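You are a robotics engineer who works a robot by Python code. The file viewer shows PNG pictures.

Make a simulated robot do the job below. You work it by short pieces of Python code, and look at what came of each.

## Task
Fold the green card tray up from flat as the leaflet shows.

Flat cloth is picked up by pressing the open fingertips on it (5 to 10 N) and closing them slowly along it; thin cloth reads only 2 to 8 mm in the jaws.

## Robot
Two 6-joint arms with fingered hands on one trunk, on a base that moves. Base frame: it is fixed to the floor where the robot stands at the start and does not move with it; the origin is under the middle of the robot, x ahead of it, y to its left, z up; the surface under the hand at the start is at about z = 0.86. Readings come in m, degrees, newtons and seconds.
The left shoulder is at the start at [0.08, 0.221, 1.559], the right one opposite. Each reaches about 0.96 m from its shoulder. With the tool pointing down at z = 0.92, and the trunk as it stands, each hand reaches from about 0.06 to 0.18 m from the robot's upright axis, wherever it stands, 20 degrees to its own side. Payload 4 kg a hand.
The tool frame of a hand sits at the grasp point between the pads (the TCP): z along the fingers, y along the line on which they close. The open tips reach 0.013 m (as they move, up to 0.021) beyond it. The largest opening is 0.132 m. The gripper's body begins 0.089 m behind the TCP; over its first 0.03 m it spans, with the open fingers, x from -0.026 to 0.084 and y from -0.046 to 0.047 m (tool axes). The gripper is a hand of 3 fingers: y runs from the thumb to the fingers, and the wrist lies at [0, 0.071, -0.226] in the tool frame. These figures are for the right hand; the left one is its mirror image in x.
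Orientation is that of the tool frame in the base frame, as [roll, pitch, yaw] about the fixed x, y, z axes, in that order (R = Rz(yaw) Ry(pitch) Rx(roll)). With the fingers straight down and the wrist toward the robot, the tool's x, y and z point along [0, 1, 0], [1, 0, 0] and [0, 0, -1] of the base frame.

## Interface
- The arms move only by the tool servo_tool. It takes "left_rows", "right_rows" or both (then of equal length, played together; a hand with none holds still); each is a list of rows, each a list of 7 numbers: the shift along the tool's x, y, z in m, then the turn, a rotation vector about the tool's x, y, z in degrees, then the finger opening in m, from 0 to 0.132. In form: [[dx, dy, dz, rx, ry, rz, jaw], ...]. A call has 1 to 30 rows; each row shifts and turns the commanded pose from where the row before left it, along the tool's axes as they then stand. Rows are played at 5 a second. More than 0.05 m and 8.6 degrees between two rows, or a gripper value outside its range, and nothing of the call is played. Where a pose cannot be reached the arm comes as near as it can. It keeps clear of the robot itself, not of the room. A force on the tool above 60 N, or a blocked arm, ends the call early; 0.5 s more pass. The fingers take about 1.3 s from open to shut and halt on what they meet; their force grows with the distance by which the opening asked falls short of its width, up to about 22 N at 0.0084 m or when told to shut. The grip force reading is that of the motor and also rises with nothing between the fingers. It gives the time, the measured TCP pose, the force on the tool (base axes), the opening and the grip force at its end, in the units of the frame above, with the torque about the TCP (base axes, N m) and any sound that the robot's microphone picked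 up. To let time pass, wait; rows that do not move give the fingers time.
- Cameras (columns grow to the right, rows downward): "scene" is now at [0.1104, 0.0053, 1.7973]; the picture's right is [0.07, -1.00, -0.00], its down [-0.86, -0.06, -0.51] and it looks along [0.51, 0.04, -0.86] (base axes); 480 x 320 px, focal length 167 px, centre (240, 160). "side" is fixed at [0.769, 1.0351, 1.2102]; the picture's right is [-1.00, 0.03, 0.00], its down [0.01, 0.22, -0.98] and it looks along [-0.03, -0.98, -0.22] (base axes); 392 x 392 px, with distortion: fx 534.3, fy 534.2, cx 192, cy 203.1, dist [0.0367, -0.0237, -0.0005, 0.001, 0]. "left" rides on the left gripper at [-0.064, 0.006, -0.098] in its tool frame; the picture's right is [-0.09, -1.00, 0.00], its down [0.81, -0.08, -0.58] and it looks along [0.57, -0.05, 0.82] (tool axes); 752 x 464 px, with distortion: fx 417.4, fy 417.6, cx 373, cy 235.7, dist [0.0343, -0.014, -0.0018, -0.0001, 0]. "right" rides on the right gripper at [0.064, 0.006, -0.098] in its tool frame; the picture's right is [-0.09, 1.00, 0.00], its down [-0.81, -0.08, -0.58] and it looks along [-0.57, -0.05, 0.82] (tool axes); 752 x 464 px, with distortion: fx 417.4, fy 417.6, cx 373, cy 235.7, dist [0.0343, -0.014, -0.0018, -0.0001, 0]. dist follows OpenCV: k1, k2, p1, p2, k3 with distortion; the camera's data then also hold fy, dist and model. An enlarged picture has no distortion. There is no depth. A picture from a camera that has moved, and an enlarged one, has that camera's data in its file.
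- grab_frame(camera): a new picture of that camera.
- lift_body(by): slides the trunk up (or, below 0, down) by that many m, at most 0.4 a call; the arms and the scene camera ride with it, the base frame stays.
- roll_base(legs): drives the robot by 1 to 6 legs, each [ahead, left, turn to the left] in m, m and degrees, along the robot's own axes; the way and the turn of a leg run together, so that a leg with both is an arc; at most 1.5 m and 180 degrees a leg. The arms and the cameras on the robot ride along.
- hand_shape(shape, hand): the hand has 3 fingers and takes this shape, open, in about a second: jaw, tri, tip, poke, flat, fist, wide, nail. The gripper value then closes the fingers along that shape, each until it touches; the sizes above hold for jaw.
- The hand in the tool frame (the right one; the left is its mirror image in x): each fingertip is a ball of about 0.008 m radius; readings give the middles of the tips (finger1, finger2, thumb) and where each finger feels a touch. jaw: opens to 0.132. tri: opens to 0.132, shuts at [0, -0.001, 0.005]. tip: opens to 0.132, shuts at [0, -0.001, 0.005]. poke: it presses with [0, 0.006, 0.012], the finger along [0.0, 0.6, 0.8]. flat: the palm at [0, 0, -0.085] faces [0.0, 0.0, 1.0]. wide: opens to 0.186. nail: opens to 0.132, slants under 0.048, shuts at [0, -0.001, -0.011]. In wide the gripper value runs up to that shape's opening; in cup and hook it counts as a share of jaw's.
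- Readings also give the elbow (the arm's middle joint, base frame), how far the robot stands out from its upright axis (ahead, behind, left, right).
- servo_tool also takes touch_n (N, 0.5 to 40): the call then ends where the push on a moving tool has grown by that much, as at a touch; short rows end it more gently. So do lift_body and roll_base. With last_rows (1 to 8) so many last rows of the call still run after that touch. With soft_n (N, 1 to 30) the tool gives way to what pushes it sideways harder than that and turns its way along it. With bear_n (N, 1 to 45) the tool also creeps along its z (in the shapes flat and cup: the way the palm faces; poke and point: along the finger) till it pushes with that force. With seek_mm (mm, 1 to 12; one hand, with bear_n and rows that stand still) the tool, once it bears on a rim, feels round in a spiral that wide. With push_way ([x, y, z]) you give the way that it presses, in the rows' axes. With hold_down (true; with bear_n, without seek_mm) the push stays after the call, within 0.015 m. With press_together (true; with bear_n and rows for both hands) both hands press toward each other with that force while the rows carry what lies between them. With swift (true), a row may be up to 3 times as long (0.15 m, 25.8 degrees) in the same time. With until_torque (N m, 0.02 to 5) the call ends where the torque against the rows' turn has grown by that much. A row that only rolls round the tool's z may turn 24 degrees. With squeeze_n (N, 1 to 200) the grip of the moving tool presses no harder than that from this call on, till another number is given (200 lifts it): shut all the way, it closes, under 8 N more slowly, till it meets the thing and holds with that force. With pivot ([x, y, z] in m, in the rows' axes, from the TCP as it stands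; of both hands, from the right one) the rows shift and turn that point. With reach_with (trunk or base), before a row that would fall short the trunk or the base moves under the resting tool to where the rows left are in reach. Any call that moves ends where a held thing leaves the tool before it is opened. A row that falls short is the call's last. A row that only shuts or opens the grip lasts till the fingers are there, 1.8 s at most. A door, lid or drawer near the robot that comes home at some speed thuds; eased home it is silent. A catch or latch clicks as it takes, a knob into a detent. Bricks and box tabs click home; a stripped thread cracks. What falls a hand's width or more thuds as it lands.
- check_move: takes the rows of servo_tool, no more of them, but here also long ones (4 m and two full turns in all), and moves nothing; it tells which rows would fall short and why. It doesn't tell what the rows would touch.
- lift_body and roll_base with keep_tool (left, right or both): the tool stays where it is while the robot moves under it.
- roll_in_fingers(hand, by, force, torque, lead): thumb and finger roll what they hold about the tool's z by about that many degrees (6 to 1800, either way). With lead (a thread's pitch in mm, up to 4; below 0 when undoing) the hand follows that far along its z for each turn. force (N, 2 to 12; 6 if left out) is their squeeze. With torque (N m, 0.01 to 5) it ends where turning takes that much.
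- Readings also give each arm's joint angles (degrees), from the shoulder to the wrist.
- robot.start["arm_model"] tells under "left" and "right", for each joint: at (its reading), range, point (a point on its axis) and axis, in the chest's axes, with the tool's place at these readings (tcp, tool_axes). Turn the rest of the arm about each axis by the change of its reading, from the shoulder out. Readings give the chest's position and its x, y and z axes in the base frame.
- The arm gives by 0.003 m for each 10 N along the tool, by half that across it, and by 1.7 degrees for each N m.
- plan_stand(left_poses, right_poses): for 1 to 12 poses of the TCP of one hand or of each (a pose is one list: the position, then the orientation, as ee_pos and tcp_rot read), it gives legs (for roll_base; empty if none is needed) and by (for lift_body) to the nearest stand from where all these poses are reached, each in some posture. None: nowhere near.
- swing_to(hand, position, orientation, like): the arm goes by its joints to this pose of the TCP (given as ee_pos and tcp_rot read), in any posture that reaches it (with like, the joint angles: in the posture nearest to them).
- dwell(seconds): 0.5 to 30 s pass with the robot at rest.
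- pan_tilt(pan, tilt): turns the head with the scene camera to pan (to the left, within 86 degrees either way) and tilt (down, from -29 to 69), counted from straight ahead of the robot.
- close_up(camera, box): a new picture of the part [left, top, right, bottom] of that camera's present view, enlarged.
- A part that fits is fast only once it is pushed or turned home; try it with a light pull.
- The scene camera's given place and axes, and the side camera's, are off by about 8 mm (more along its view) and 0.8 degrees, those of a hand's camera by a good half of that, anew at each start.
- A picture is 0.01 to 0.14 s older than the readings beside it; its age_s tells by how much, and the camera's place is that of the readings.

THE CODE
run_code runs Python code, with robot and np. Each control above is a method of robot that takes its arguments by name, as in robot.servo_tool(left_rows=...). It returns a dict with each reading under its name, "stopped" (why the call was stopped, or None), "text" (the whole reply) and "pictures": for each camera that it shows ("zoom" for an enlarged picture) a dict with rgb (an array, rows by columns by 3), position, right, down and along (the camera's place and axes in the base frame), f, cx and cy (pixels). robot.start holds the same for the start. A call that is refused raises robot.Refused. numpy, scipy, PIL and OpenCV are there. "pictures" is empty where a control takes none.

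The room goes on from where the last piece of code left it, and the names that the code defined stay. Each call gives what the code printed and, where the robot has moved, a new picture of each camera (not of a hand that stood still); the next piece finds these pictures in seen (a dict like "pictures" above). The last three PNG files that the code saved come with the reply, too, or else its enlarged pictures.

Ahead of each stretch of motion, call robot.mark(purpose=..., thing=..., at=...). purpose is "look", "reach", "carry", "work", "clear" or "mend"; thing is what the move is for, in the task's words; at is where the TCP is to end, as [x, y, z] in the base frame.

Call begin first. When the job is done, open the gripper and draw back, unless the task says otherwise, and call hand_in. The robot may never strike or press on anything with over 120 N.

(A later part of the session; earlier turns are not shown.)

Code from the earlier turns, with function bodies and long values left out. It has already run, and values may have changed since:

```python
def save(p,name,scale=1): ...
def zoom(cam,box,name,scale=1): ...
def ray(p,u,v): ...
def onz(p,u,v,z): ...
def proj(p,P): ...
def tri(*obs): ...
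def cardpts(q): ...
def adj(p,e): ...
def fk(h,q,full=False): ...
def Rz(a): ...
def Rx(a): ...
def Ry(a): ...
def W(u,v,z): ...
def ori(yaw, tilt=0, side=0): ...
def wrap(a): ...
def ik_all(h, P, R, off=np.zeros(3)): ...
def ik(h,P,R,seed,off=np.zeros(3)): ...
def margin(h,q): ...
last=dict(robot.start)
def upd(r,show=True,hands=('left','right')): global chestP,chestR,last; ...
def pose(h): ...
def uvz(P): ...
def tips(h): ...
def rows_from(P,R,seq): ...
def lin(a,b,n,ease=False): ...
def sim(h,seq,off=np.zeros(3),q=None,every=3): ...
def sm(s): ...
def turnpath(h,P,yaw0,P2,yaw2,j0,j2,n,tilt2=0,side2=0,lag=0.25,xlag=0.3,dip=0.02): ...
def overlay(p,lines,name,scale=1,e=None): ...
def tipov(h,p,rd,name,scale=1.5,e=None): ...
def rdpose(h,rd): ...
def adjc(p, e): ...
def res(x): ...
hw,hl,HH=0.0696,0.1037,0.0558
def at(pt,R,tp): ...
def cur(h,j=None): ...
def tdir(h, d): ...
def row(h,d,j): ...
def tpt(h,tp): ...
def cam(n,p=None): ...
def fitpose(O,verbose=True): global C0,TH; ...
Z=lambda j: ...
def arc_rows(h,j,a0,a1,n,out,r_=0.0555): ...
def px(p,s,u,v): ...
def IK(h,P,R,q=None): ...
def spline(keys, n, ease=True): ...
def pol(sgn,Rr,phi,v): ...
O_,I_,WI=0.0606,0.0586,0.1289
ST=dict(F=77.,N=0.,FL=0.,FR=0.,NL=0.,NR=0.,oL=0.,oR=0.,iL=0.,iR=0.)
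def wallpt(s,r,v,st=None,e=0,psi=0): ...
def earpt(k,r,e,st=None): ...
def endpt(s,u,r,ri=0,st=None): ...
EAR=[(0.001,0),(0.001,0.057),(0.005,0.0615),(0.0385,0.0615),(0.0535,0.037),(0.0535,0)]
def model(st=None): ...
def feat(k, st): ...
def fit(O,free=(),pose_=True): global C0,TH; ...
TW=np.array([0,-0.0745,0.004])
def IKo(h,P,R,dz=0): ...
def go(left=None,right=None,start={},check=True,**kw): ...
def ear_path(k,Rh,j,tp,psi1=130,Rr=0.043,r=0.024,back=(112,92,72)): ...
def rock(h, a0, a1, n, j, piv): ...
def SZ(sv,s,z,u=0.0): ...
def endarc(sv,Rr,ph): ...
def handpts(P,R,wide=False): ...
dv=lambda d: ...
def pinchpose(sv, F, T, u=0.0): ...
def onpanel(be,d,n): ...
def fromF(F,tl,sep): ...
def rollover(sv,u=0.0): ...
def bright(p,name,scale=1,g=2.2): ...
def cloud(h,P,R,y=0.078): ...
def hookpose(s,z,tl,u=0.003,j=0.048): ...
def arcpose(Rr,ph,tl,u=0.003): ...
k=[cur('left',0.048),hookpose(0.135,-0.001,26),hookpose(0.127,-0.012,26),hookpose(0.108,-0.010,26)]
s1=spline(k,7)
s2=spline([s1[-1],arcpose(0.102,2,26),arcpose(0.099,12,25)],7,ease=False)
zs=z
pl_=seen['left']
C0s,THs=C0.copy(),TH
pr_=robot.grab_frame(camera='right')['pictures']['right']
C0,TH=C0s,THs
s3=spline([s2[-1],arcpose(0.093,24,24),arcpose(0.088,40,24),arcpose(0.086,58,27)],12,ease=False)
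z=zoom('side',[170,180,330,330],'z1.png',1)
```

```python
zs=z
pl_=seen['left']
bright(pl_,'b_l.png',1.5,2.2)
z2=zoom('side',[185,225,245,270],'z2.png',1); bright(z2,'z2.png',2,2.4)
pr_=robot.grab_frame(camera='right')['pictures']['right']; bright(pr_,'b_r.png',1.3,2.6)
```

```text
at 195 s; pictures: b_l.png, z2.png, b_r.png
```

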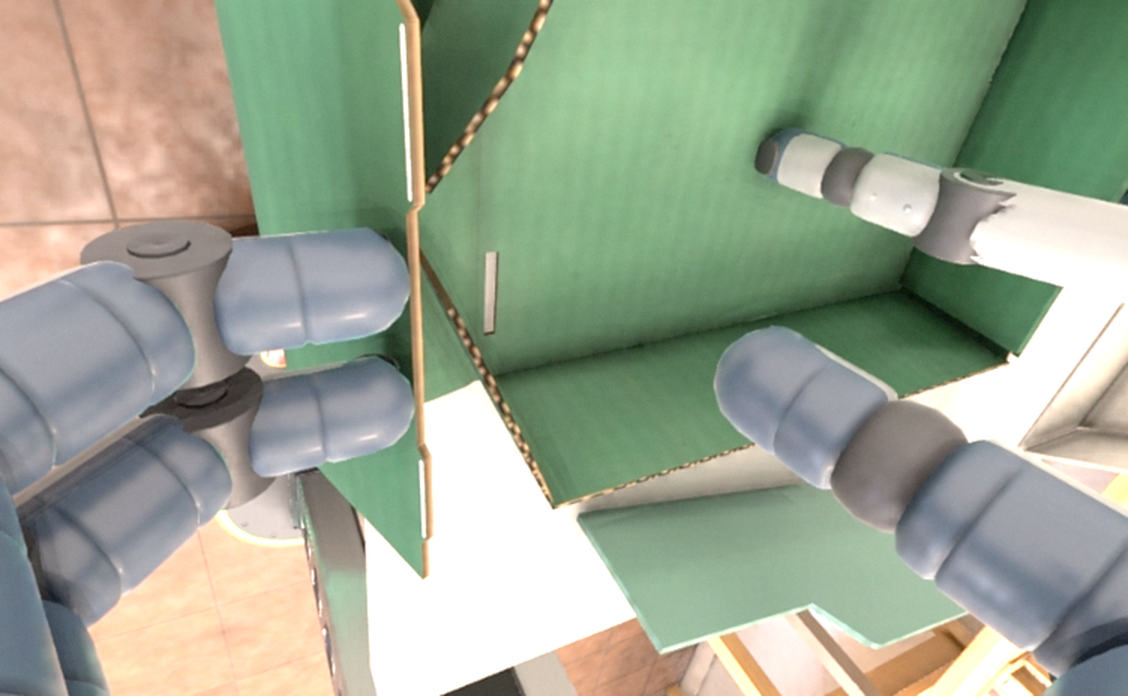

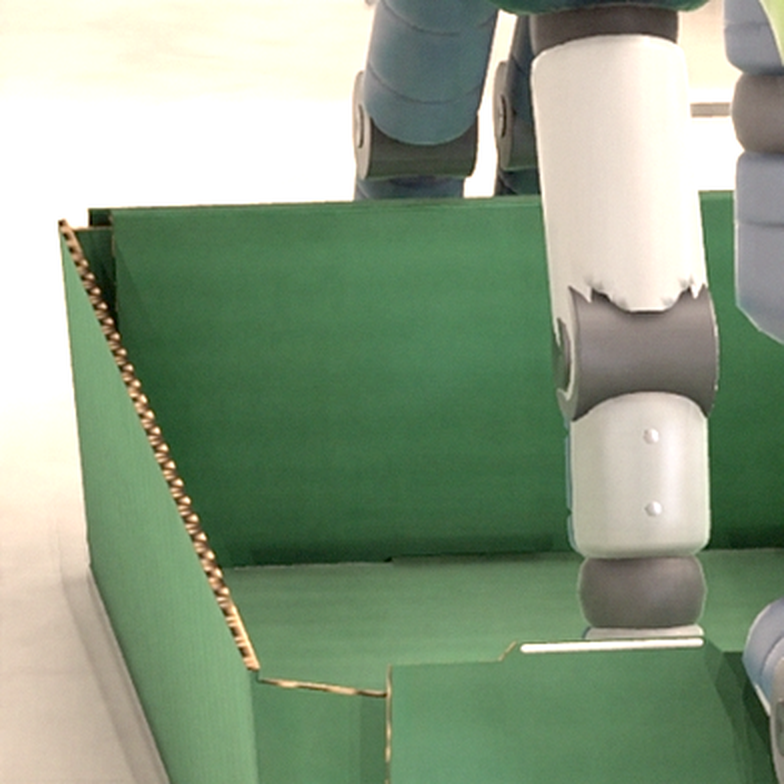

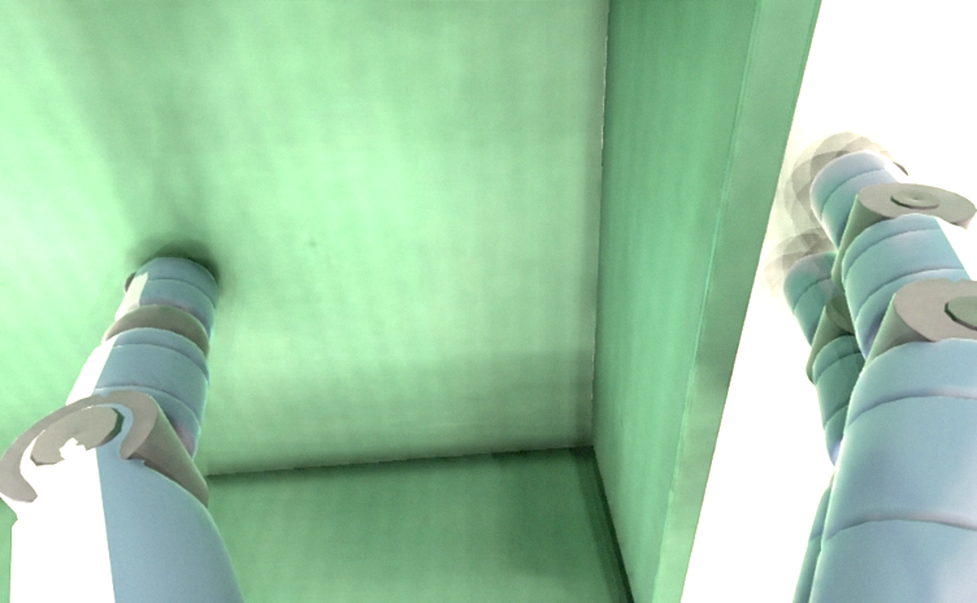

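```python
ST.update(oL=20,iL=85)
fit([('left',pl_,1.5,{'baseNL':(480,380),'wallNL':(556,505),'tipNL':(425,576),'ebFL':(514,70),'wallNR':(1008,360),'baseNR':(900,286),'siNL':(490,252),'soNL':(489,333)}),
     ('side',zs,2,{'wallFL':(170,459),'baseFL':(182,615),'tipNL':(607,444),'tipFL':(219,457),'ocFL':(210,651),'ocNL':(634,630),'wallFR':(97,293)})],free=('F','N','FL','oL','iL'),pose_=False)
overlay(cam('left',pl_),model(),'o1.png',1.5)
overlay(cam('side',zs),model(),'o2.png',2)
for k in ('ocFL','tipFL'): print(k,feat(k,ST))
print(O_,I_,WI)
```

```text
[0.6716 0.0998 0.    ] 5.68 {'F': np.float64(87.5), 'N': np.float64(87.9), 'FL': np.float64(58.8), 'oL': np.float64(13.8), 'iL': np.float64(93.3)} res mm [ 2.   1.   0.3 -0.8  0.3  0.8  0.1 -0.1 -1.6 -0.4 -2.2  2.9  2.2  1.2  1.7  0.8  0.1  1.  -2.1  0.1  0.1  0.7 -1.8  1.3 -1.  -0.8 -1.8 -0.3  0.1 -0.2]
ocFL [0.0686 0.1626 0.0154]
tipFL [0.0644 0.1453 0.0715]
0.0606 0.0586 0.1289
at 195 s; pictures: o1.png, o2.png
```

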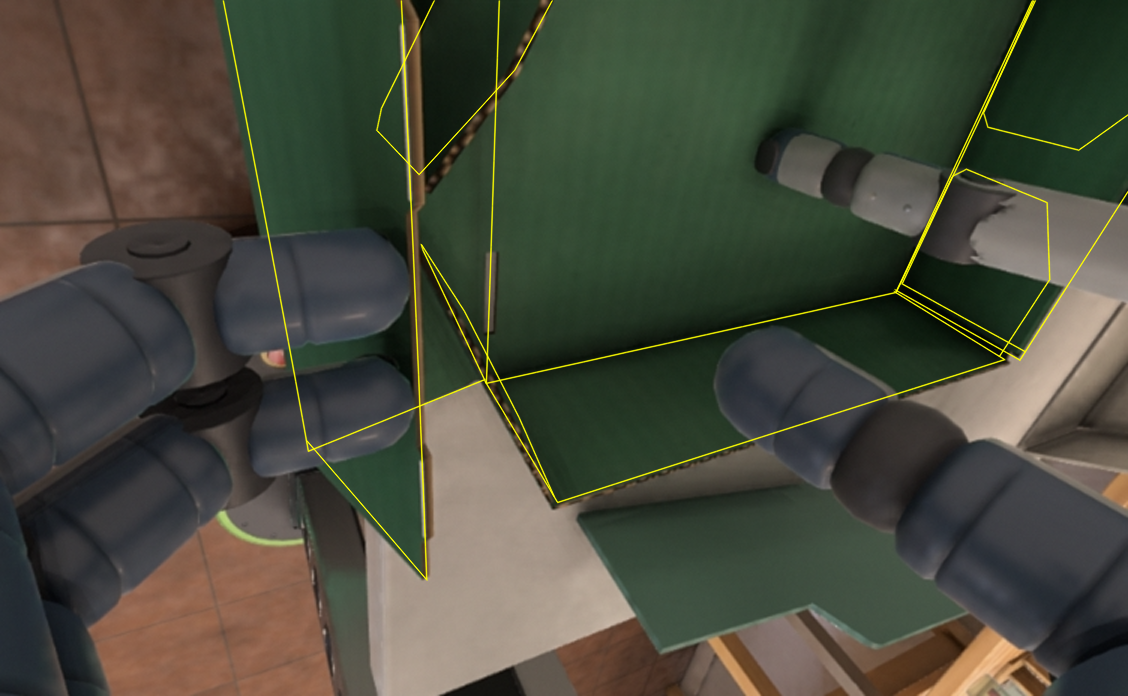

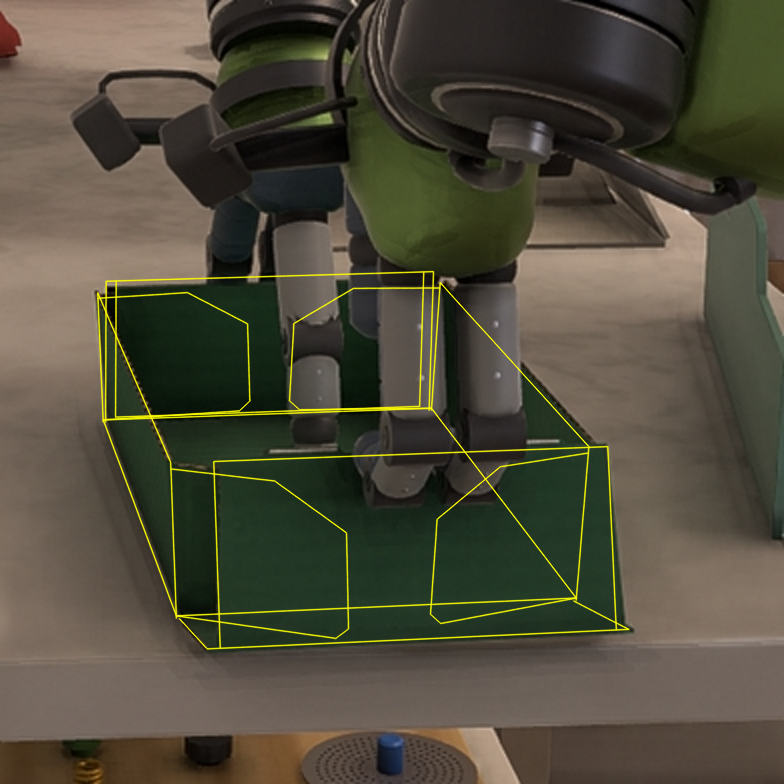

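```python
import linecache
ks=sorted([k for k in linecache.cache if k.startswith('code')],key=lambda k:int(k[4:]))
def zt_(j): return float(np.interp(j,[0,0.042,0.048,0.054,0.07,0.09,0.11,0.132],[-0.011,-0.012,-0.0105,-0.0075,0.004,0.01,0.009,0.0045]))
def byF(s,z,tl,j,u=0.003):
    R_=ori(90,tl); return (at(SZ(1,s,z,u),R_,(0,j/2+0.008,zt_(j))),R_,j)
def byT(s,z,tl,j,u=0.003):
    R_=ori(90,tl); return (at(SZ(1,s,z,u),R_,(0,-j/2-0.0085,zt_(j))),R_,j)
ST.update(F=90,N=90)
def earst(k,psis,tl=10,Rr=0.043,r=0.025):
    out=[]
    for ps in psis:
        p=wallpt(k,r,hl,ST,Rr,ps-12); out.append(byT(p[1]-hl,p[2],tl,0.132,p[0]))
    return out
st1=earst('F',[48,62,78,94,110,125,138,148,154,154,154,138,115,92,72])
for s_ in st1: print(uvz(s_[0]+s_[1]@TW))
k=[s3[-1],byF(0.069,0.063,26,0.048,0.006),byF(0.095,0.044,24,0.055,0.014),byF(0.132,0.031,19,0.085,0.028),byT(0.036,0.048,13,0.128,0.041),st1[0]]
sq=spline(k,13)+st1[1:]
q=np.array(last['left_joint angles']); mg=[]
for P_,R_,j in sq:
    q=ik('left',P_,R_,q); mg.append(round(margin('left',q)))
print(mg)
for P_,R_,j in sq[:13]: print(uvz(P_+R_@np.array([0,-j/2-0.0085,zt_(j)])),uvz(P_+R_@np.array([0,j/2+0.008,zt_(j)])),round(j,3))
st2=earst('N',[48,62,78,94,110,125,138,148,154,154,154,138,115,92,72]); mg=[]
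for P_,R_,j in st2:
    q=ik('left',P_,R_,q); mg.append(round(margin('left',q)))
print(mg)
```

```text
[0.0443 0.1386 0.0265]
[0.0367 0.1314 0.0265]
[0.0303 0.1213 0.0265]
[0.027  0.1098 0.0265]
[0.027  0.0978 0.0265]
[0.03   0.087  0.0265]
[0.0348 0.0785 0.0265]
[0.0397 0.0729 0.0265]
[0.0431 0.0699 0.0265]
[0.0431 0.0699 0.0265]
[0.0431 0.0699 0.0265]
[0.0348 0.0785 0.0265]
[0.0277 0.0941 0.0265]
[0.0273 0.1113 0.0265]
[0.0324 0.1253 0.0265]
[14, 13, 13, 12, 12, 11, 10, 9, 9, 10, 11, 11, 12, 12, 12, 13, 14, 15, 16, 16, 17, 17, 17, 16, 14, 13, 12]
[0.0037 0.1002 0.1006] [0.0038 0.1578 0.0716] 0.048
[0.0047 0.1072 0.0961] [0.0048 0.165  0.0675] 0.048
[0.0061 0.1154 0.0908] [0.0061 0.1734 0.0626] 0.048
[0.0085 0.1233 0.0828] [0.0085 0.183  0.0547] 0.049
[0.0122 0.1304 0.0749] [0.0122 0.1938 0.0462] 0.053
[0.0169 0.1362 0.0708] [0.0169 0.2062 0.0414] 0.059
[0.023  0.1383 0.066 ] [0.023  0.2217 0.0345] 0.073
[0.029  0.1398 0.0631] [0.029  0.2388 0.0299] 0.088
[0.0349 0.1404 0.0584] [0.0349 0.2601 0.0237] 0.108
[0.0396 0.1401 0.0521] [0.0396 0.277  0.018 ] 0.125
[0.0421 0.1393 0.0433] [0.0421 0.2821 0.0124] 0.13
[0.0436 0.1388 0.0341] [0.0436 0.2841 0.0059] 0.131
[0.0443 0.1385 0.026 ] [0.0443 0.2847 0.0002] 0.132
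[6, 7, 9, 10, 11, 11, 12, 12, 12, 12, 12, 12, 11, 10, 8]
at 195 s; pictures: none, as the robot has not moved
```

```python
robot.mark(purpose='mend',thing='far left ear of the tray (bend it farther in, it blocks the end wall)',at=[float(x) for x in sq[-1][0]])
r=go(left=sq,start={'left':s3[-1]}); cmdL=sq[-1]
print(tips('left'))
z=zoom('side',[170,200,330,350],'z1.png',1); bright(z,'z1.png',2,1.8)
```

```text
t 200.7 stopped None
  left uvz [0.0352 0.2001 0.0172] F [-0.2  0.7 -0.5] M [0.02 0.   0.02] w 0.1321 g 0.0 q [12.5, 27.1, 0.0, 75.9, 51.4, -103.5, 95.6]
  right uvz [ 0.0034 -0.0727  0.0135] F [-1.5 -1.8 13.8] M [0.99 0.16 0.09] w 0.1311 g 0.1 q [-11.6, 29.1, 0.0, 74.9, 38.5, -97.1, 102.9]
  > right_still pressing with: 14
  > right_touch: [-, -, [-0.0002, -0.075, 0.0106]]
  > left joints allow a turn about the tool's z of: [20.0, -80.0]
[[ 0.047   0.2718 -0.0005]
 [ 0.0237  0.2724 -0.0018]
 [ 0.0353  0.1257  0.0264]]
at 201 s; pictures: scene, left, side, z1.png
```

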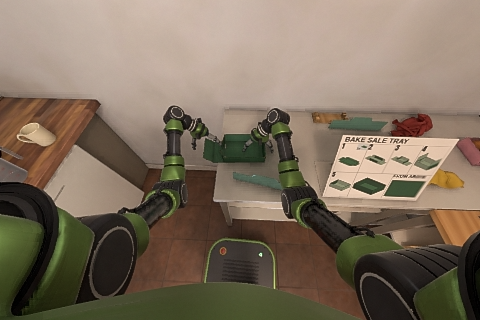

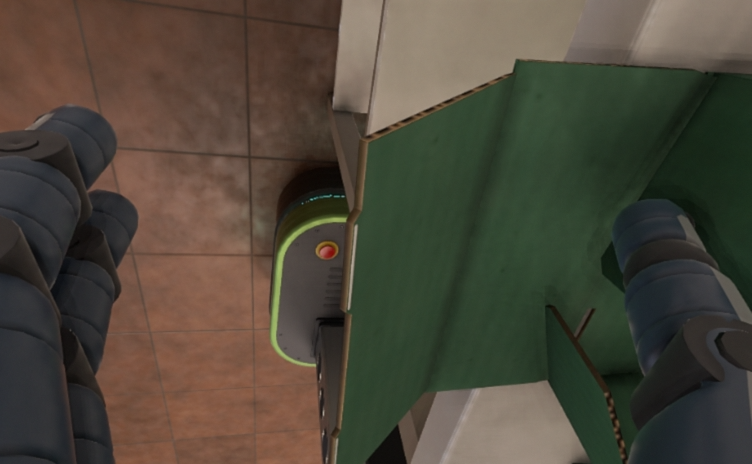

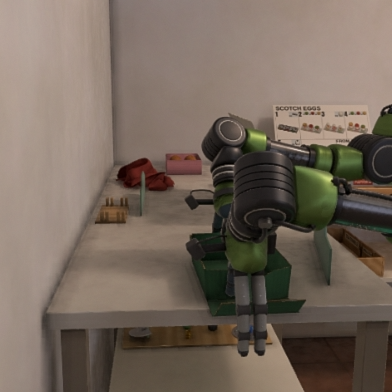

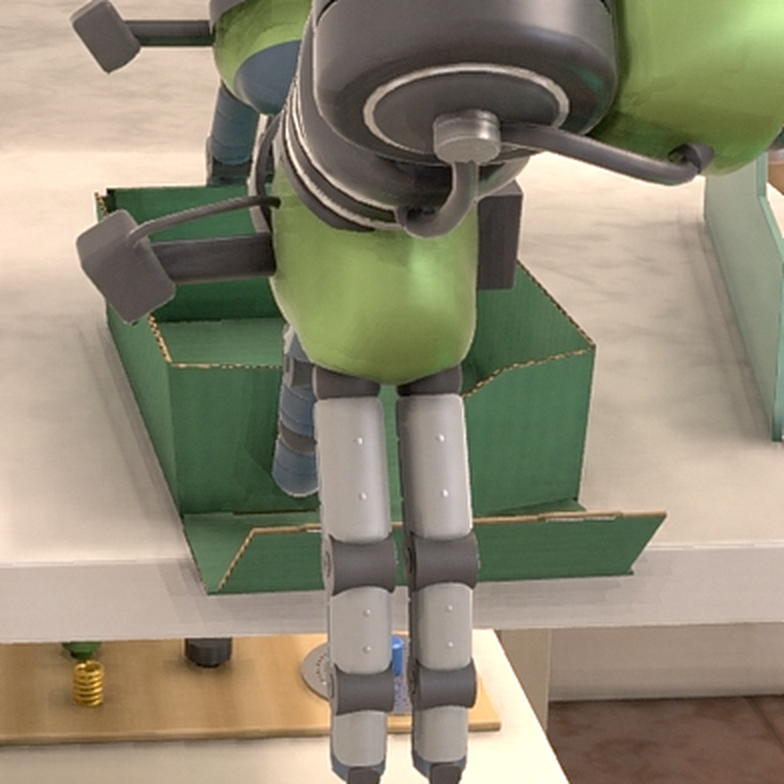

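```python
zs=z; pl_=seen['left']
ST.update(oL=0,iL=40,FL=88)
fit([('left',pl_,1,{'baseFL':(712,73),'crFL':(515,73),'tipFL':(366,140),'ocFL':(516,60),'ocNL':(428,391),'baseNL':(548,380),'ecNL':(548,306),'ecFL':(601,260),'siNL':(592,309)}),
     ('side',zs,2,{'wallFL':(169,363),'baseFL':(182,515),'tipNL':(666,514),'tipFL':(252,529),'ocFL':(207,593),'ocNL':(633,572),'wallFR':(97,194),'wallNL':(593,345)})],free=('F','N','FL','NL','oL','iL'),pose_=False)
overlay(cam('left',pl_),model(),'o1.png',1.5)
print(feat('tipFL',ST),feat('crFL',ST))
```

```text
[0.6716 0.0998 0.    ] 5.68 {'F': np.float64(87.1), 'N': np.float64(87.1), 'FL': np.float64(77.7), 'NL': np.float64(66.6), 'oL': np.float64(1.0), 'iL': np.float64(40.1)} res mm [ 0.9  0.6 -0.9  3.3  1.1 -0.1  0.1  2.3 -0.7 -0.5  0.2 -0.1  0.2  0.7  0.1 -0.6  0.  -0.4  0.   0.3 -2.1  0.7  0.2 -0.1 -1.8  1.1  0.  -0.3 -1.6 -0.1 -0.3
  0.1 -0.8  1. ]
[0.0644 0.2084 0.0406] [0.0644 0.1643 0.0021]
at 201 s; pictures: o1.png
```

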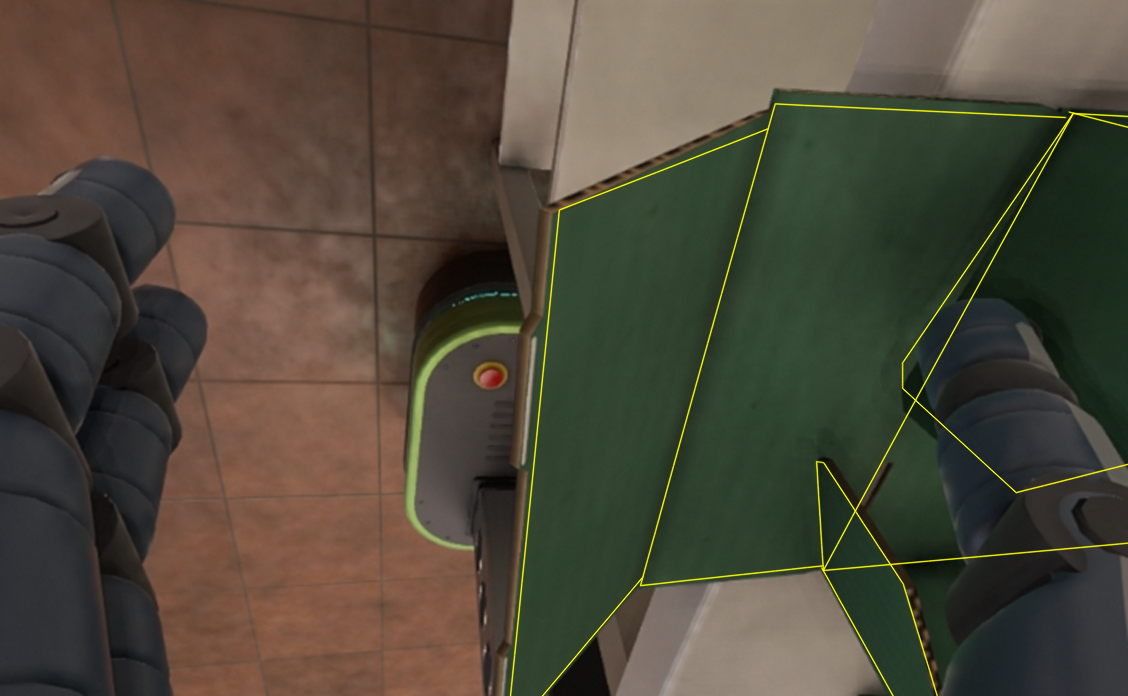

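```python
st2=earst('N',[50,66,84,102,120,136,150,160,165,165,165,146,120,96])
a=spline([cmdL,byT(0.038,0.027,11,0.132,0.014),byT(0.041,0.027,12,0.132,-0.018),st2[0]],6,ease=False)
b=spline([st2[-1],byT(0.024,0.03,14,0.122,-0.018),byT(0.04,0.034,20,0.085,-0.004),byF(0.11,0.002,26,0.048,0.002)],8)
sq=a+st2[1:]+b
for P_,R_,j in sq: print(uvz(P_+R_@np.array([0,-j/2-0.0085,zt_(j)])),uvz(P_+R_@np.array([0,j/2+0.008,zt_(j)])),round(j,3))
robot.mark(purpose='mend',thing='near left ear of the tray (bend it farther in, it blocks the end wall)',at=[float(x) for x in sq[-1][0]])
r=go(left=sq,start={'left':cmdL}); cmdL=sq[-1]
print(tips('left'))
z=zoom('side',[170,200,330,350],'z1.png',1); bright(z,'z1.png',2,1.8)
```

```text
[0.0226 0.1372 0.0266] [ 0.0226  0.2832 -0.0006] 0.132
[0.0108 0.142  0.027 ] [ 0.0108  0.2877 -0.0016] 0.132
[-0.0032  0.1434  0.0269] [-0.0032  0.2889 -0.0028] 0.132
[-0.0174  0.1447  0.027 ] [-0.0174  0.2899 -0.0038] 0.132
[-0.031   0.1428  0.0266] [-0.031   0.2886 -0.0018] 0.132
[-0.0444  0.1376  0.0273] [-0.0444  0.2838  0.0015] 0.132
[-0.0361  0.129   0.0277] [-0.0361  0.2752  0.002 ] 0.132
[-0.03   0.117  0.028] [-0.03    0.2632  0.0023] 0.132
[-0.0279  0.1037  0.0282] [-0.0279  0.2499  0.0024] 0.132
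[-0.03    0.0904  0.028 ] [-0.03    0.2367  0.0023] 0.132
[-0.0353  0.0797  0.0278] [-0.0353  0.2259  0.002 ] 0.132
[-0.0421  0.0717  0.0274] [-0.0421  0.218   0.0016] 0.132
[-0.0481  0.0672  0.0271] [-0.0481  0.2135  0.0013] 0.132
[-0.0514  0.0654  0.027 ] [-0.0514  0.2116  0.0012] 0.132
[-0.0514  0.0654  0.027 ] [-0.0514  0.2116  0.0012] 0.132
[-0.0514  0.0654  0.027 ] [-0.0514  0.2116  0.0012] 0.132
[-0.04    0.0738  0.0275] [-0.04    0.2201  0.0018] 0.132
[-0.03    0.0904  0.028 ] [-0.03    0.2367  0.0023] 0.132
[-0.0282  0.1082  0.0281] [-0.0282  0.2544  0.0024] 0.132
[-0.026   0.1148  0.0292] [-0.026   0.2596  0.0009] 0.131
[-0.022   0.1231  0.0299] [-0.022   0.2634 -0.0014] 0.127
[-0.0166  0.1288  0.0303] [-0.0166  0.2603 -0.0043] 0.119
[-0.0074  0.1384  0.032 ] [-0.0074  0.2456 -0.0033] 0.096
[-0.0021  0.1474  0.0351] [-0.0021  0.2347  0.0015] 0.077
[0.0008 0.1529 0.0361] [0.0008 0.2261 0.0048] 0.063
[0.002  0.1557 0.0346] [0.002  0.2192 0.0053] 0.053
[0.002  0.1557 0.0303] [0.002  0.2137 0.002 ] 0.048
t 207.6 stopped None
  left uvz [0.0035 0.1821 0.0073] F [ 0.4 -0.2  0.8] M [ 0.01  0.05 -0.01] w 0.0484 g 0.0 q [16.6, 22.4, 0.0, 75.2, 66.6, -103.0, 92.6]
  right uvz [ 0.003  -0.0739  0.0141] F [-0.9 -1.2 13.9] M [1.09 0.14 0.12] w 0.1318 g 0.0 q [-11.5, 29.2, 0.0, 74.9, 38.6, -97.1, 102.9]
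  > right_still pressing with: 14
  > right_touch: [-, -, [0.0003, -0.0752, 0.011]]
  > left joints allow a turn about the tool's z of: [20.0, -80.0]
[[ 0.0159  0.2155  0.0027]
 [-0.0084  0.2153  0.0036]
 [ 0.0031  0.1576  0.0313]]
at 208 s; pictures: scene, left, side, z1.png
```

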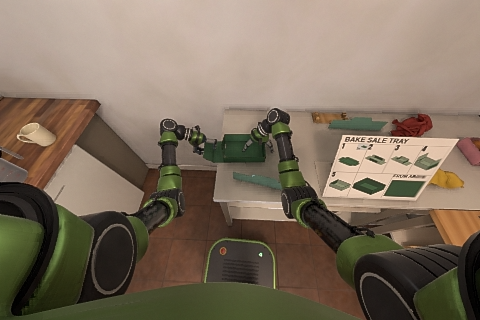

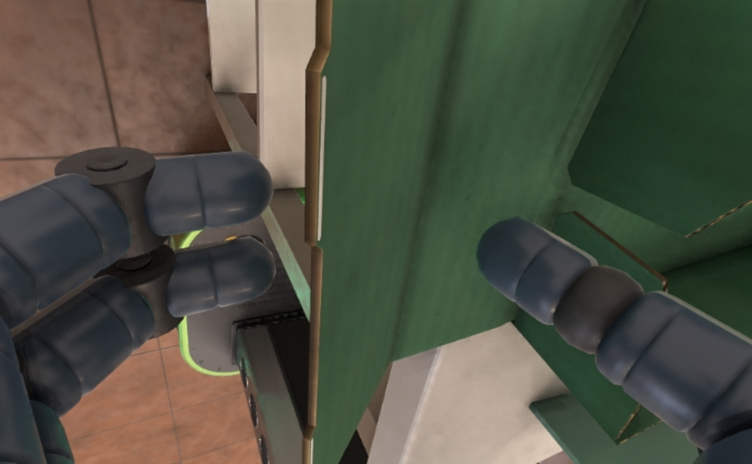

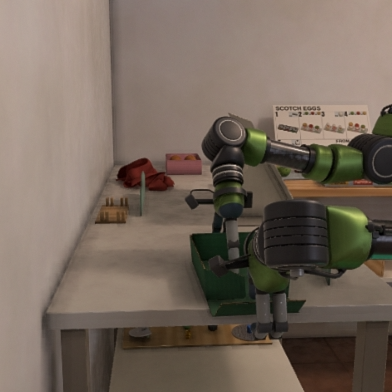

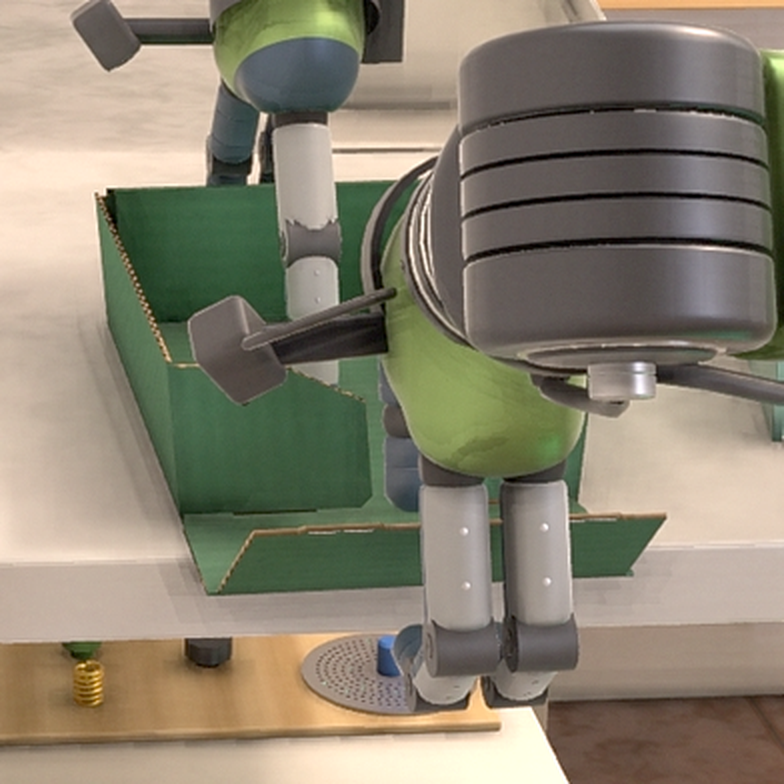

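```python
U=0.001
s1=spline([cmdL,hookpose(0.093,0.004,26,U),arcpose(0.082,13,26,U),arcpose(0.081,28,26,U),arcpose(0.081,43,27,U),arcpose(0.081,56,28,U)],12,ease=False)
robot.mark(purpose='work',thing='left end wall of the tray (fold it up)',at=[float(x) for x in s1[-1][0]])
r=go(left=s1,start={'left':cmdL}); cmdL=s1[-1]
print(tips('left'))
z=zoom('side',[170,180,330,330],'z1.png',1); bright(z,'z1.png',2,1.8)
```

```text
t 210.6 stopped None
  left uvz [0.002  0.1176 0.0745] F [-0.4  1.1  0.7] M [ 0.    0.   -0.04] w 0.0484 g 0.0 q [10.4, 22.0, 0.0, 86.2, 69.9, -101.0, 105.4]
  right uvz [ 0.003  -0.0736  0.0137] F [-1.  -2.6 14.5] M [1.   0.11 0.11] w 0.1318 g 0.1 q [-11.6, 29.2, 0.0, 74.9, 38.6, -97.1, 102.9]
  > left_touch: [-, [0.0126, 0.0277, -0.0036], -]
  > right_still pressing with: 14
  > right_touch: [-, -, [0.0004, -0.0751, 0.0099]]
  > left joints allow a turn about the tool's z of: [20.0, -70.0]
[[ 0.0145  0.1507  0.0687]
 [-0.0098  0.1506  0.0696]
 [ 0.0016  0.0939  0.0993]]
at 211 s; pictures: scene, left, side, z1.png
```

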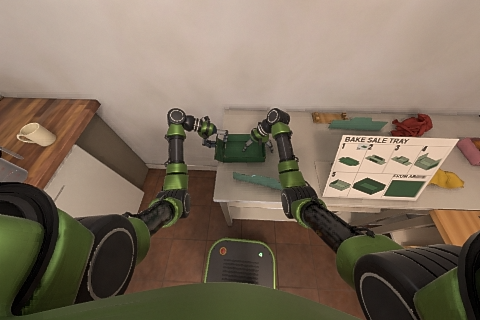

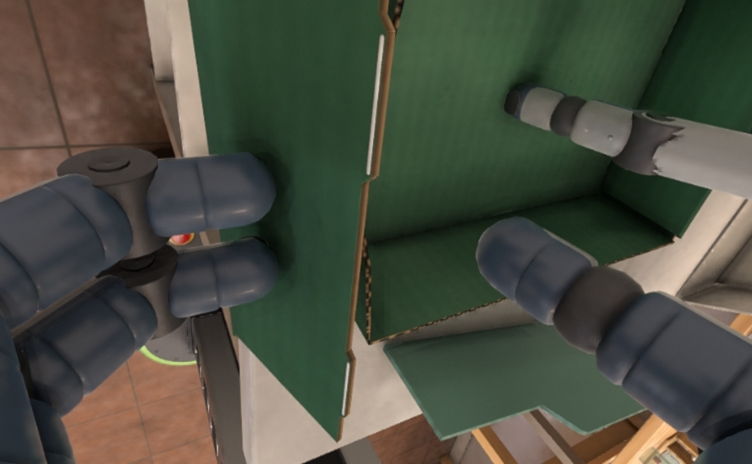

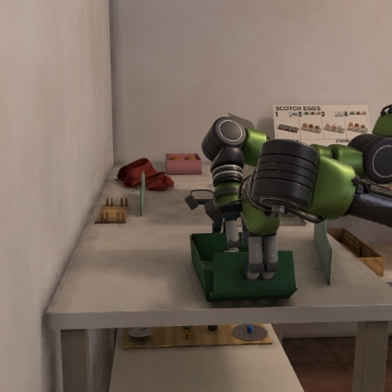

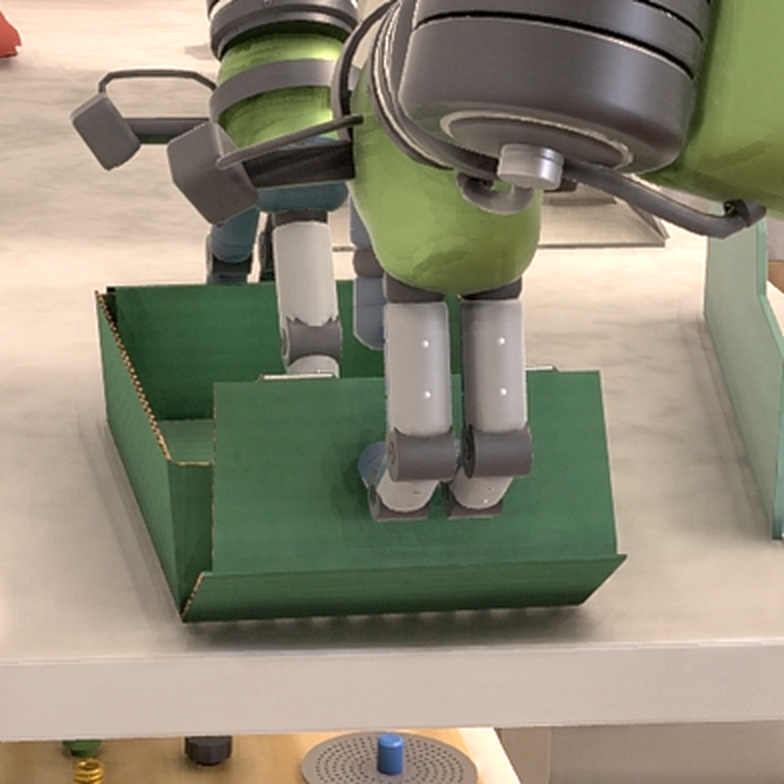

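```python
zs=z; pl_=seen['left']
ST.update(oL=40,iL=65,FL=88,NL=88)
fit([('left',pl_,1,{'tipNL':(340,440),'ocNL':(236,338),'wallNL':(370,342)}),
     ('side',zs,2,{'wallFL':(169,459),'baseFL':(182,617),'tipNL':(598,372),'tipFL':(215,383),'ocFL':(201,573),'ocNL':(626,556),'wallFR':(97,293)})],free=('F','N','oL','iL'),pose_=False)
print(feat('tipFL',ST),feat('crFL',ST))
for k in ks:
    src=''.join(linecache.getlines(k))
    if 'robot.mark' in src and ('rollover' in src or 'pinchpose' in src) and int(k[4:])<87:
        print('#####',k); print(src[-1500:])
```

```text
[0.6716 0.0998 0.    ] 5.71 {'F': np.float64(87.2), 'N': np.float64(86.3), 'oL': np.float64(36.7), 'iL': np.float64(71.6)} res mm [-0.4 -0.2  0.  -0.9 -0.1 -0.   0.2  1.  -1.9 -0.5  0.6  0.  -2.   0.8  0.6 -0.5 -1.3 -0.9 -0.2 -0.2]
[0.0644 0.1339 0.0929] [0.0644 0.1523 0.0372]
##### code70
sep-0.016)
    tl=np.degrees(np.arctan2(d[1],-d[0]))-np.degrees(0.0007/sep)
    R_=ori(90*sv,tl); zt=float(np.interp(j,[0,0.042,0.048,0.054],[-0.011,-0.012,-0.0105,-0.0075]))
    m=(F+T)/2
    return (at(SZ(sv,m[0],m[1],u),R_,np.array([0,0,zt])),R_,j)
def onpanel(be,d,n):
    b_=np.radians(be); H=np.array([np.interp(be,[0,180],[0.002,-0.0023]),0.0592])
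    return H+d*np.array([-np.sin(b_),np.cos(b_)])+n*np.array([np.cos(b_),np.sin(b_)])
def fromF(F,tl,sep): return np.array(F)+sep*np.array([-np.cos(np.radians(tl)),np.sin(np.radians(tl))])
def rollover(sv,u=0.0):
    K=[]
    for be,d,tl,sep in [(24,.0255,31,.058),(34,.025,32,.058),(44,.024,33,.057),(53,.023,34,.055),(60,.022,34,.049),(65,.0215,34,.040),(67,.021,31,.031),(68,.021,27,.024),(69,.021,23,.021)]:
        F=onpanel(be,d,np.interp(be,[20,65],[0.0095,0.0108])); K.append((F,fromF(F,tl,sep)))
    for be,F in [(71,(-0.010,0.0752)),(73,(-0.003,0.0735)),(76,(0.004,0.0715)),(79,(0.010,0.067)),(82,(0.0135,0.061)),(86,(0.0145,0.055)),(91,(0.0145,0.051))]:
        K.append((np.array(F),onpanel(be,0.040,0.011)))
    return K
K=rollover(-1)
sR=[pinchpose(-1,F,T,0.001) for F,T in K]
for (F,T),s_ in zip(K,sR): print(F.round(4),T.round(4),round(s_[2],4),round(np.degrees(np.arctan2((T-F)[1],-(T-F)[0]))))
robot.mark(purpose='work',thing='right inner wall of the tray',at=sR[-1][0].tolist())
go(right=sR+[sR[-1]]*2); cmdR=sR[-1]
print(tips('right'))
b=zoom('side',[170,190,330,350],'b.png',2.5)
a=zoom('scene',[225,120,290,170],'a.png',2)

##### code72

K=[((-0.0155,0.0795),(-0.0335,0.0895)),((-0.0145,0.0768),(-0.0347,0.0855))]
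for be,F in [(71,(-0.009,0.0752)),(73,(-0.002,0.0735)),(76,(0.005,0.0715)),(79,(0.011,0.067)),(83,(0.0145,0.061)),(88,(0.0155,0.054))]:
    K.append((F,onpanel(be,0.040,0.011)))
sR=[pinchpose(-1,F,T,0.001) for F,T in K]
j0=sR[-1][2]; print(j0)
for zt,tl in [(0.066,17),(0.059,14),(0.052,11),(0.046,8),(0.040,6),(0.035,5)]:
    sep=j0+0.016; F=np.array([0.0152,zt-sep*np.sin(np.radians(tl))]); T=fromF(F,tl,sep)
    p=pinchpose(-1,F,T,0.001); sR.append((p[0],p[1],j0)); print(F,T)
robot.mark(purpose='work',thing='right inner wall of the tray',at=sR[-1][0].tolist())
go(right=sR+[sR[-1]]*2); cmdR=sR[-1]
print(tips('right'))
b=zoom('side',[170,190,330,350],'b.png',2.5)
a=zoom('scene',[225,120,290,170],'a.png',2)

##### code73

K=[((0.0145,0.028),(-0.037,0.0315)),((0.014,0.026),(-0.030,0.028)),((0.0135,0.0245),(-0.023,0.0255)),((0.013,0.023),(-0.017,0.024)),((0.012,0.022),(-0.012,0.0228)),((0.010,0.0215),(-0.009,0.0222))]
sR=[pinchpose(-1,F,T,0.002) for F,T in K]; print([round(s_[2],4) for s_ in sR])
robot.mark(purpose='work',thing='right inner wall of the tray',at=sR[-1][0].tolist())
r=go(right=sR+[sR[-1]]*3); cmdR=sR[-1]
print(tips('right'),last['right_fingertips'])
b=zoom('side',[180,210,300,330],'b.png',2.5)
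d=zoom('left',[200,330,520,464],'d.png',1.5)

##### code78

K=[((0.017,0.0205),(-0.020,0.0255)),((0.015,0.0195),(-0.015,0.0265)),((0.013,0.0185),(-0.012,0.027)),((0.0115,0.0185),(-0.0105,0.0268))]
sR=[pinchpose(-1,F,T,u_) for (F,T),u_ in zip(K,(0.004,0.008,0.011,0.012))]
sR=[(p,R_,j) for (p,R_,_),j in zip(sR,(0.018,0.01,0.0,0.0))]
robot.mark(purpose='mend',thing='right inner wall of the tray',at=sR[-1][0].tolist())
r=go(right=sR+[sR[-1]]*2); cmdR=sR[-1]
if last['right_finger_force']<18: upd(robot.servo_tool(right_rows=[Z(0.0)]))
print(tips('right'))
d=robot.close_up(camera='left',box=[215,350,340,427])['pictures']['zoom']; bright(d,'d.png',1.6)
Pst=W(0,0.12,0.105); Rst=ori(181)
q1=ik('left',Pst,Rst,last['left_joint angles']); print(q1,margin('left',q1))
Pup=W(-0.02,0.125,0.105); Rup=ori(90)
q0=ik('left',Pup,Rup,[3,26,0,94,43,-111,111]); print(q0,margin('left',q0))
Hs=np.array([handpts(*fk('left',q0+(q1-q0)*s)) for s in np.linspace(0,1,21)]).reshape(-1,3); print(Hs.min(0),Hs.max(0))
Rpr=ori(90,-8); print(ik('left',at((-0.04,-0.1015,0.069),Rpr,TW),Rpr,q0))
at 211 s; pictures: none, as the robot has not moved
```

```python
s1=spline([cmdL,arcpose(0.079,72,30,U),arcpose(0.0775,88,32,U),arcpose(0.077,104,34,U)],9,ease=False)
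robot.mark(purpose='work',thing='left end wall of the tray (fold it up)',at=[float(x) for x in s1[-1][0]])
r=go(left=s1,start={'left':cmdL}); cmdL=s1[-1]
print(tips('left'))
z=zoom('side',[170,180,330,330],'z1.png',1); bright(z,'z1.png',2,1.8)
```

```text
t 213.1 stopped None
  left uvz [0.0021 0.0553 0.0835] F [-0.8  0.6  0.2] M [0.05 0.02 0.03] w 0.048 g 0.0 q [5.2, 21.6, 0.0, 85.4, 74.1, -94.3, 106.7]
  right uvz [ 0.003  -0.0738  0.0138] F [-0.1 -1.6 14. ] M [1.   0.13 0.06] w 0.1318 g 0.0 q [-11.6, 29.2, 0.0, 74.9, 38.6, -97.1, 102.9]
  > left_touch: [[-0.0115, 0.0341, -0.0031], [0.0113, 0.0339, -0.0027], -]
  > right_still pressing with: 14
  > right_touch: [-, -, [-0.0001, -0.0748, 0.0118]]
  > left joints allow a turn about the tool's z of: [30.0, -60.0]
[[ 0.0146  0.0876  0.0744]
 [-0.0097  0.0876  0.0754]
 [ 0.0018  0.0342  0.1106]]
at 213 s; pictures: scene, left, side, z1.png
```

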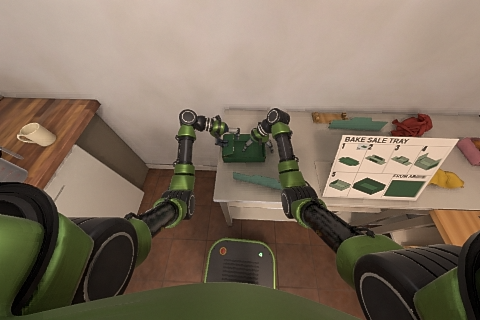

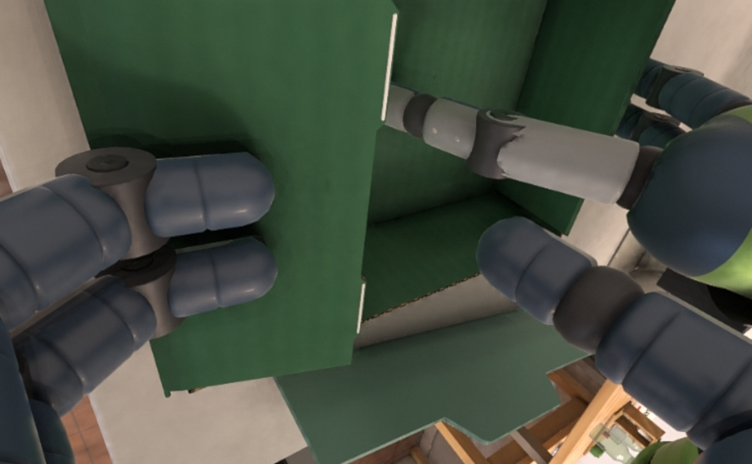

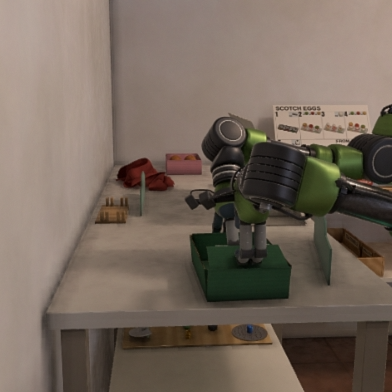

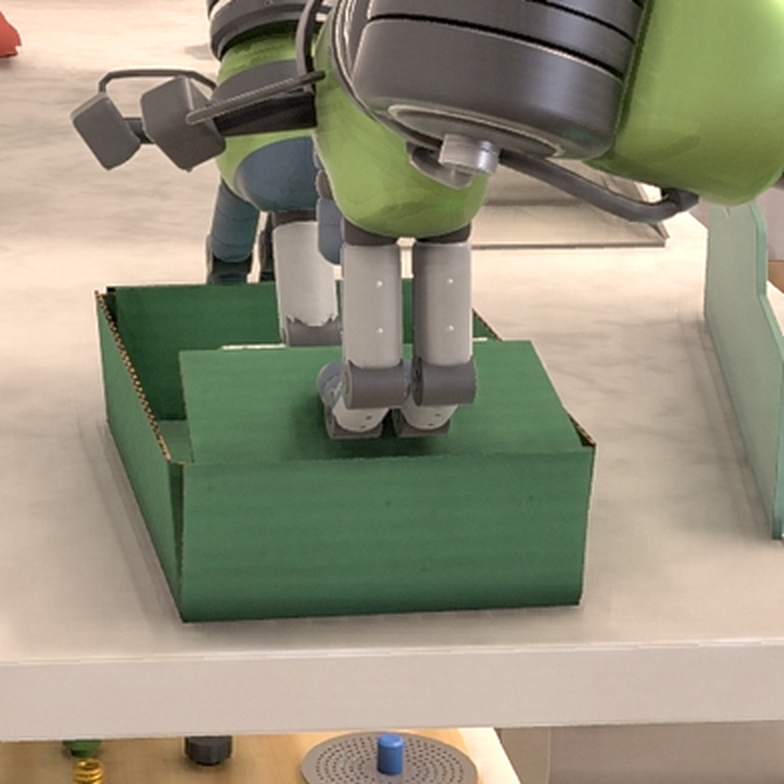

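```python
zs=z; pl_=seen['left']
ST.update(oL=85,iL=75)
fit([('left',pl_,1,{'tipNL':(351,363),'ocNL':(168,396)}),
     ('side',zs,2,{'wallFL':(169,459),'baseFL':(182,619),'tipNL':(530,341),'tipFL':(180,351),'ocFL':(183,464),'ocNL':(591,448),'wallFR':(97,293)})],free=('F','oL','iL'),pose_=False)
print(feat('tipFL',ST)-[0,hl,0],feat('crFL',ST)-[0,hl,0])
K=[((-0.0158,0.0755),fromF((-0.0158,0.0755),33,0.052)),((-0.0158,0.0755),fromF((-0.0158,0.0755),31,0.040)),((-0.0155,0.0755),fromF((-0.0155,0.0755),26,0.031)),((-0.014,0.0755),onpanel(73,0.047,0.011))]
for be,d,F in [(75,0.044,(-0.008,0.075)),(78,0.042,(-0.001,0.0735)),(81,0.041,(0.006,0.071)),(84,0.040,(0.0118,0.066)),(87,0.040,(0.015,0.060)),(90,0.040,(0.0155,0.054))]:
    K.append((F,onpanel(be,d,0.011)))
sL=[pinchpose(1,F,T,U) for F,T in K]
for (F,T),s_ in zip(K,sL): print(np.round(F,4),np.round(T,4),round(s_[2],4),round(np.degrees(np.arctan2((T-np.array(F))[1],-(T-np.array(F))[0]))))
```

```text
[0.6716 0.0998 0.    ] 5.72 {'F': np.float64(87.2), 'oL': np.float64(82.3), 'iL': np.float64(78.7)} res mm [-2.   0.8  0.4  1.3  0.3  1.  -1.9 -1.2  0.8 -0.2 -2.4  0.5  0.6 -2.2 -1.  -1.9 -0.2 -0.2]
[ 0.0644 -0.0473  0.0801] [0.0644 0.0081 0.0611]
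[-0.0158  0.0755] [-0.0594  0.1038] 0.036 33
[-0.0158  0.0755] [-0.0501  0.0961] 0.024 31
[-0.0155  0.0755] [-0.0434  0.0891] 0.015 26
[-0.014   0.0755] [-0.0415  0.0835] 0.0126 16
[-0.008  0.075] [-0.0394  0.0812] 0.0161 11
[-0.001   0.0735] [-0.0387  0.0787] 0.022 8
[0.006 0.071] [-0.0387  0.0765] 0.029 7
[0.0118 0.066 ] [-0.0386  0.0743] 0.0351 9
[0.015 0.06 ] [-0.0394  0.0723] 0.0398 13
[0.0155 0.054 ] [-0.0402  0.0702] 0.042 16
at 213 s; pictures: none, as the robot has not moved
```

```python
K=[((-0.0155,0.0752),fromF((-0.0155,0.0752),33,0.052)),((-0.014,0.075),fromF((-0.014,0.075),31,0.040)),((-0.011,0.0748),fromF((-0.011,0.0748),26,0.031)),
   ((-0.008,0.0748),(-0.0365,0.0815)),((-0.003,0.074),(-0.0365,0.078)),((0.003,0.0735),(-0.037,0.076)),((0.009,0.071),(-0.038,0.0745)),((0.014,0.066),(-0.039,0.073)),((0.016,0.060),(-0.040,0.0715)),((0.0155,0.054),(-0.0402,0.0702))]
sL=[pinchpose(1,F,T,U) for F,T in K]
j0=sL[-1][2]
for zt,tl in [(0.065,16),(0.058,14),(0.051,11),(0.045,8),(0.040,6),(0.035,5)]:
    sep=j0+0.016; F=np.array([0.0152,zt-sep*np.sin(np.radians(tl))]); T=fromF(F,tl,sep)
    p=pinchpose(1,F,T,U); sL.append((p[0],p[1],j0))
print([round(s_[2],4) for s_ in sL])
robot.mark(purpose='work',thing='left inner wall of the tray (roll it down)',at=sL[-1][0].tolist())
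r=go(left=sL,start={'left':cmdL}); cmdL=sL[-1]
print(tips('left'))
z=zoom('side',[170,180,330,330],'z1.png',1); bright(z,'z1.png',2,1.8)
a=zoom('scene',[200,115,280,175],'a.png',1.5)
```

```text
[np.float64(0.036), np.float64(0.024), np.float64(0.015), np.float64(0.0133), np.float64(0.0177), np.float64(0.0241), np.float64(0.0311), np.float64(0.0375), np.float64(0.0412), np.float64(0.042), np.float64(0.042), np.float64(0.042), np.float64(0.042), np.float64(0.042), np.float64(0.042), np.float64(0.042)]
Traceback (most recent call last):
  File "code109", line 10, in <module>
    r=go(left=sL,start={'left':cmdL}); cmdL=sL[-1]
  File "code48", line 9, in go
    return upd(robot.servo_tool(**args,**kw))
               ~~~~~~~~~~~~~~~~^^^^^^^^^^^^^
Refused: row 4 steps farther than a row can; nothing moved
at 213 s; pictures: scene, side
```

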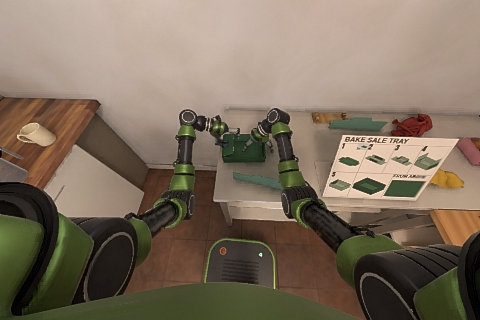

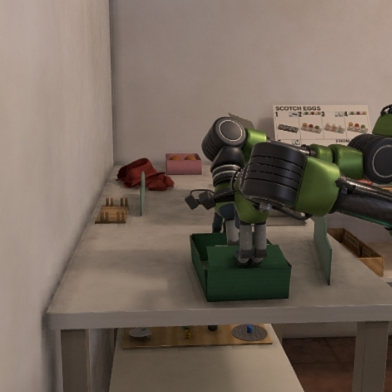

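```python
K[0]=((-0.0155,0.0752),fromF((-0.0155,0.0752),32,0.052)); K[1]=((-0.014,0.075),fromF((-0.014,0.075),27,0.040)); K[2]=((-0.011,0.0748),fromF((-0.011,0.0748),20.5,0.031))
sL=[pinchpose(1,F,T,U) for F,T in K]+sL[10:]
print(np.abs(np.array(rows_from(cmdL[0],cmdL[1],sL))).max(0))
robot.mark(purpose='work',thing='left inner wall of the tray (roll it down)',at=sL[-1][0].tolist())
r=go(left=sL,start={'left':cmdL}); cmdL=sL[-1]
print(tips('left'))
z=zoom('side',[170,180,330,330],'z1.png',1); bright(z,'z1.png',2,1.8)
a=zoom('scene',[200,115,280,175],'a.png',1.5)
```

```text
[0.     0.0087 0.0059 7.3468 0.0096 0.015  0.042 ]
t 216.9 stopped stopped in row 16 (left hand): the force on the tool passed its limit at 61 N (the readings are from after the stop); the commanded pose is now the measured one
  left uvz [0.0069 0.0918 0.0589] F [-3.   5.2 17.1] M [0.56 0.19 0.06] w 0.0476 g 0.0 q [-2.1, 24.0, 0.0, 89.6, 43.3, -100.7, 111.4]
  right uvz [ 0.0032 -0.0734  0.0137] F [-1.3 -0.7  8.2] M [0.54 0.08 0.12] w 0.1307 g 0.1 q [-11.3, 29.1, 0.0, 74.8, 39.1, -96.1, 103.0]
  > left_touch: [[-0.0077, 0.0352, 0.0035], [0.0154, 0.0338, 0.0036], -]
  > right_touch: [-, -, [-0.0005, -0.0732, 0.0115]]
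  > left joints allow a turn about the tool's z of: [20.0, -60.0]
  > stops so far: 1, the hardest at 61 N
  > stopped in row 16 (left hand): the force on the tool passed its limit at 61 N (the readings are from after the stop); the commanded pose is now the measured one
[[ 0.0181  0.1292  0.0623]
 [-0.0049  0.1292  0.0629]
 [ 0.0073  0.0619  0.0714]]
at 218 s; hardest force stop 61 N; pictures: scene, left, side, z1.png, a.png
```

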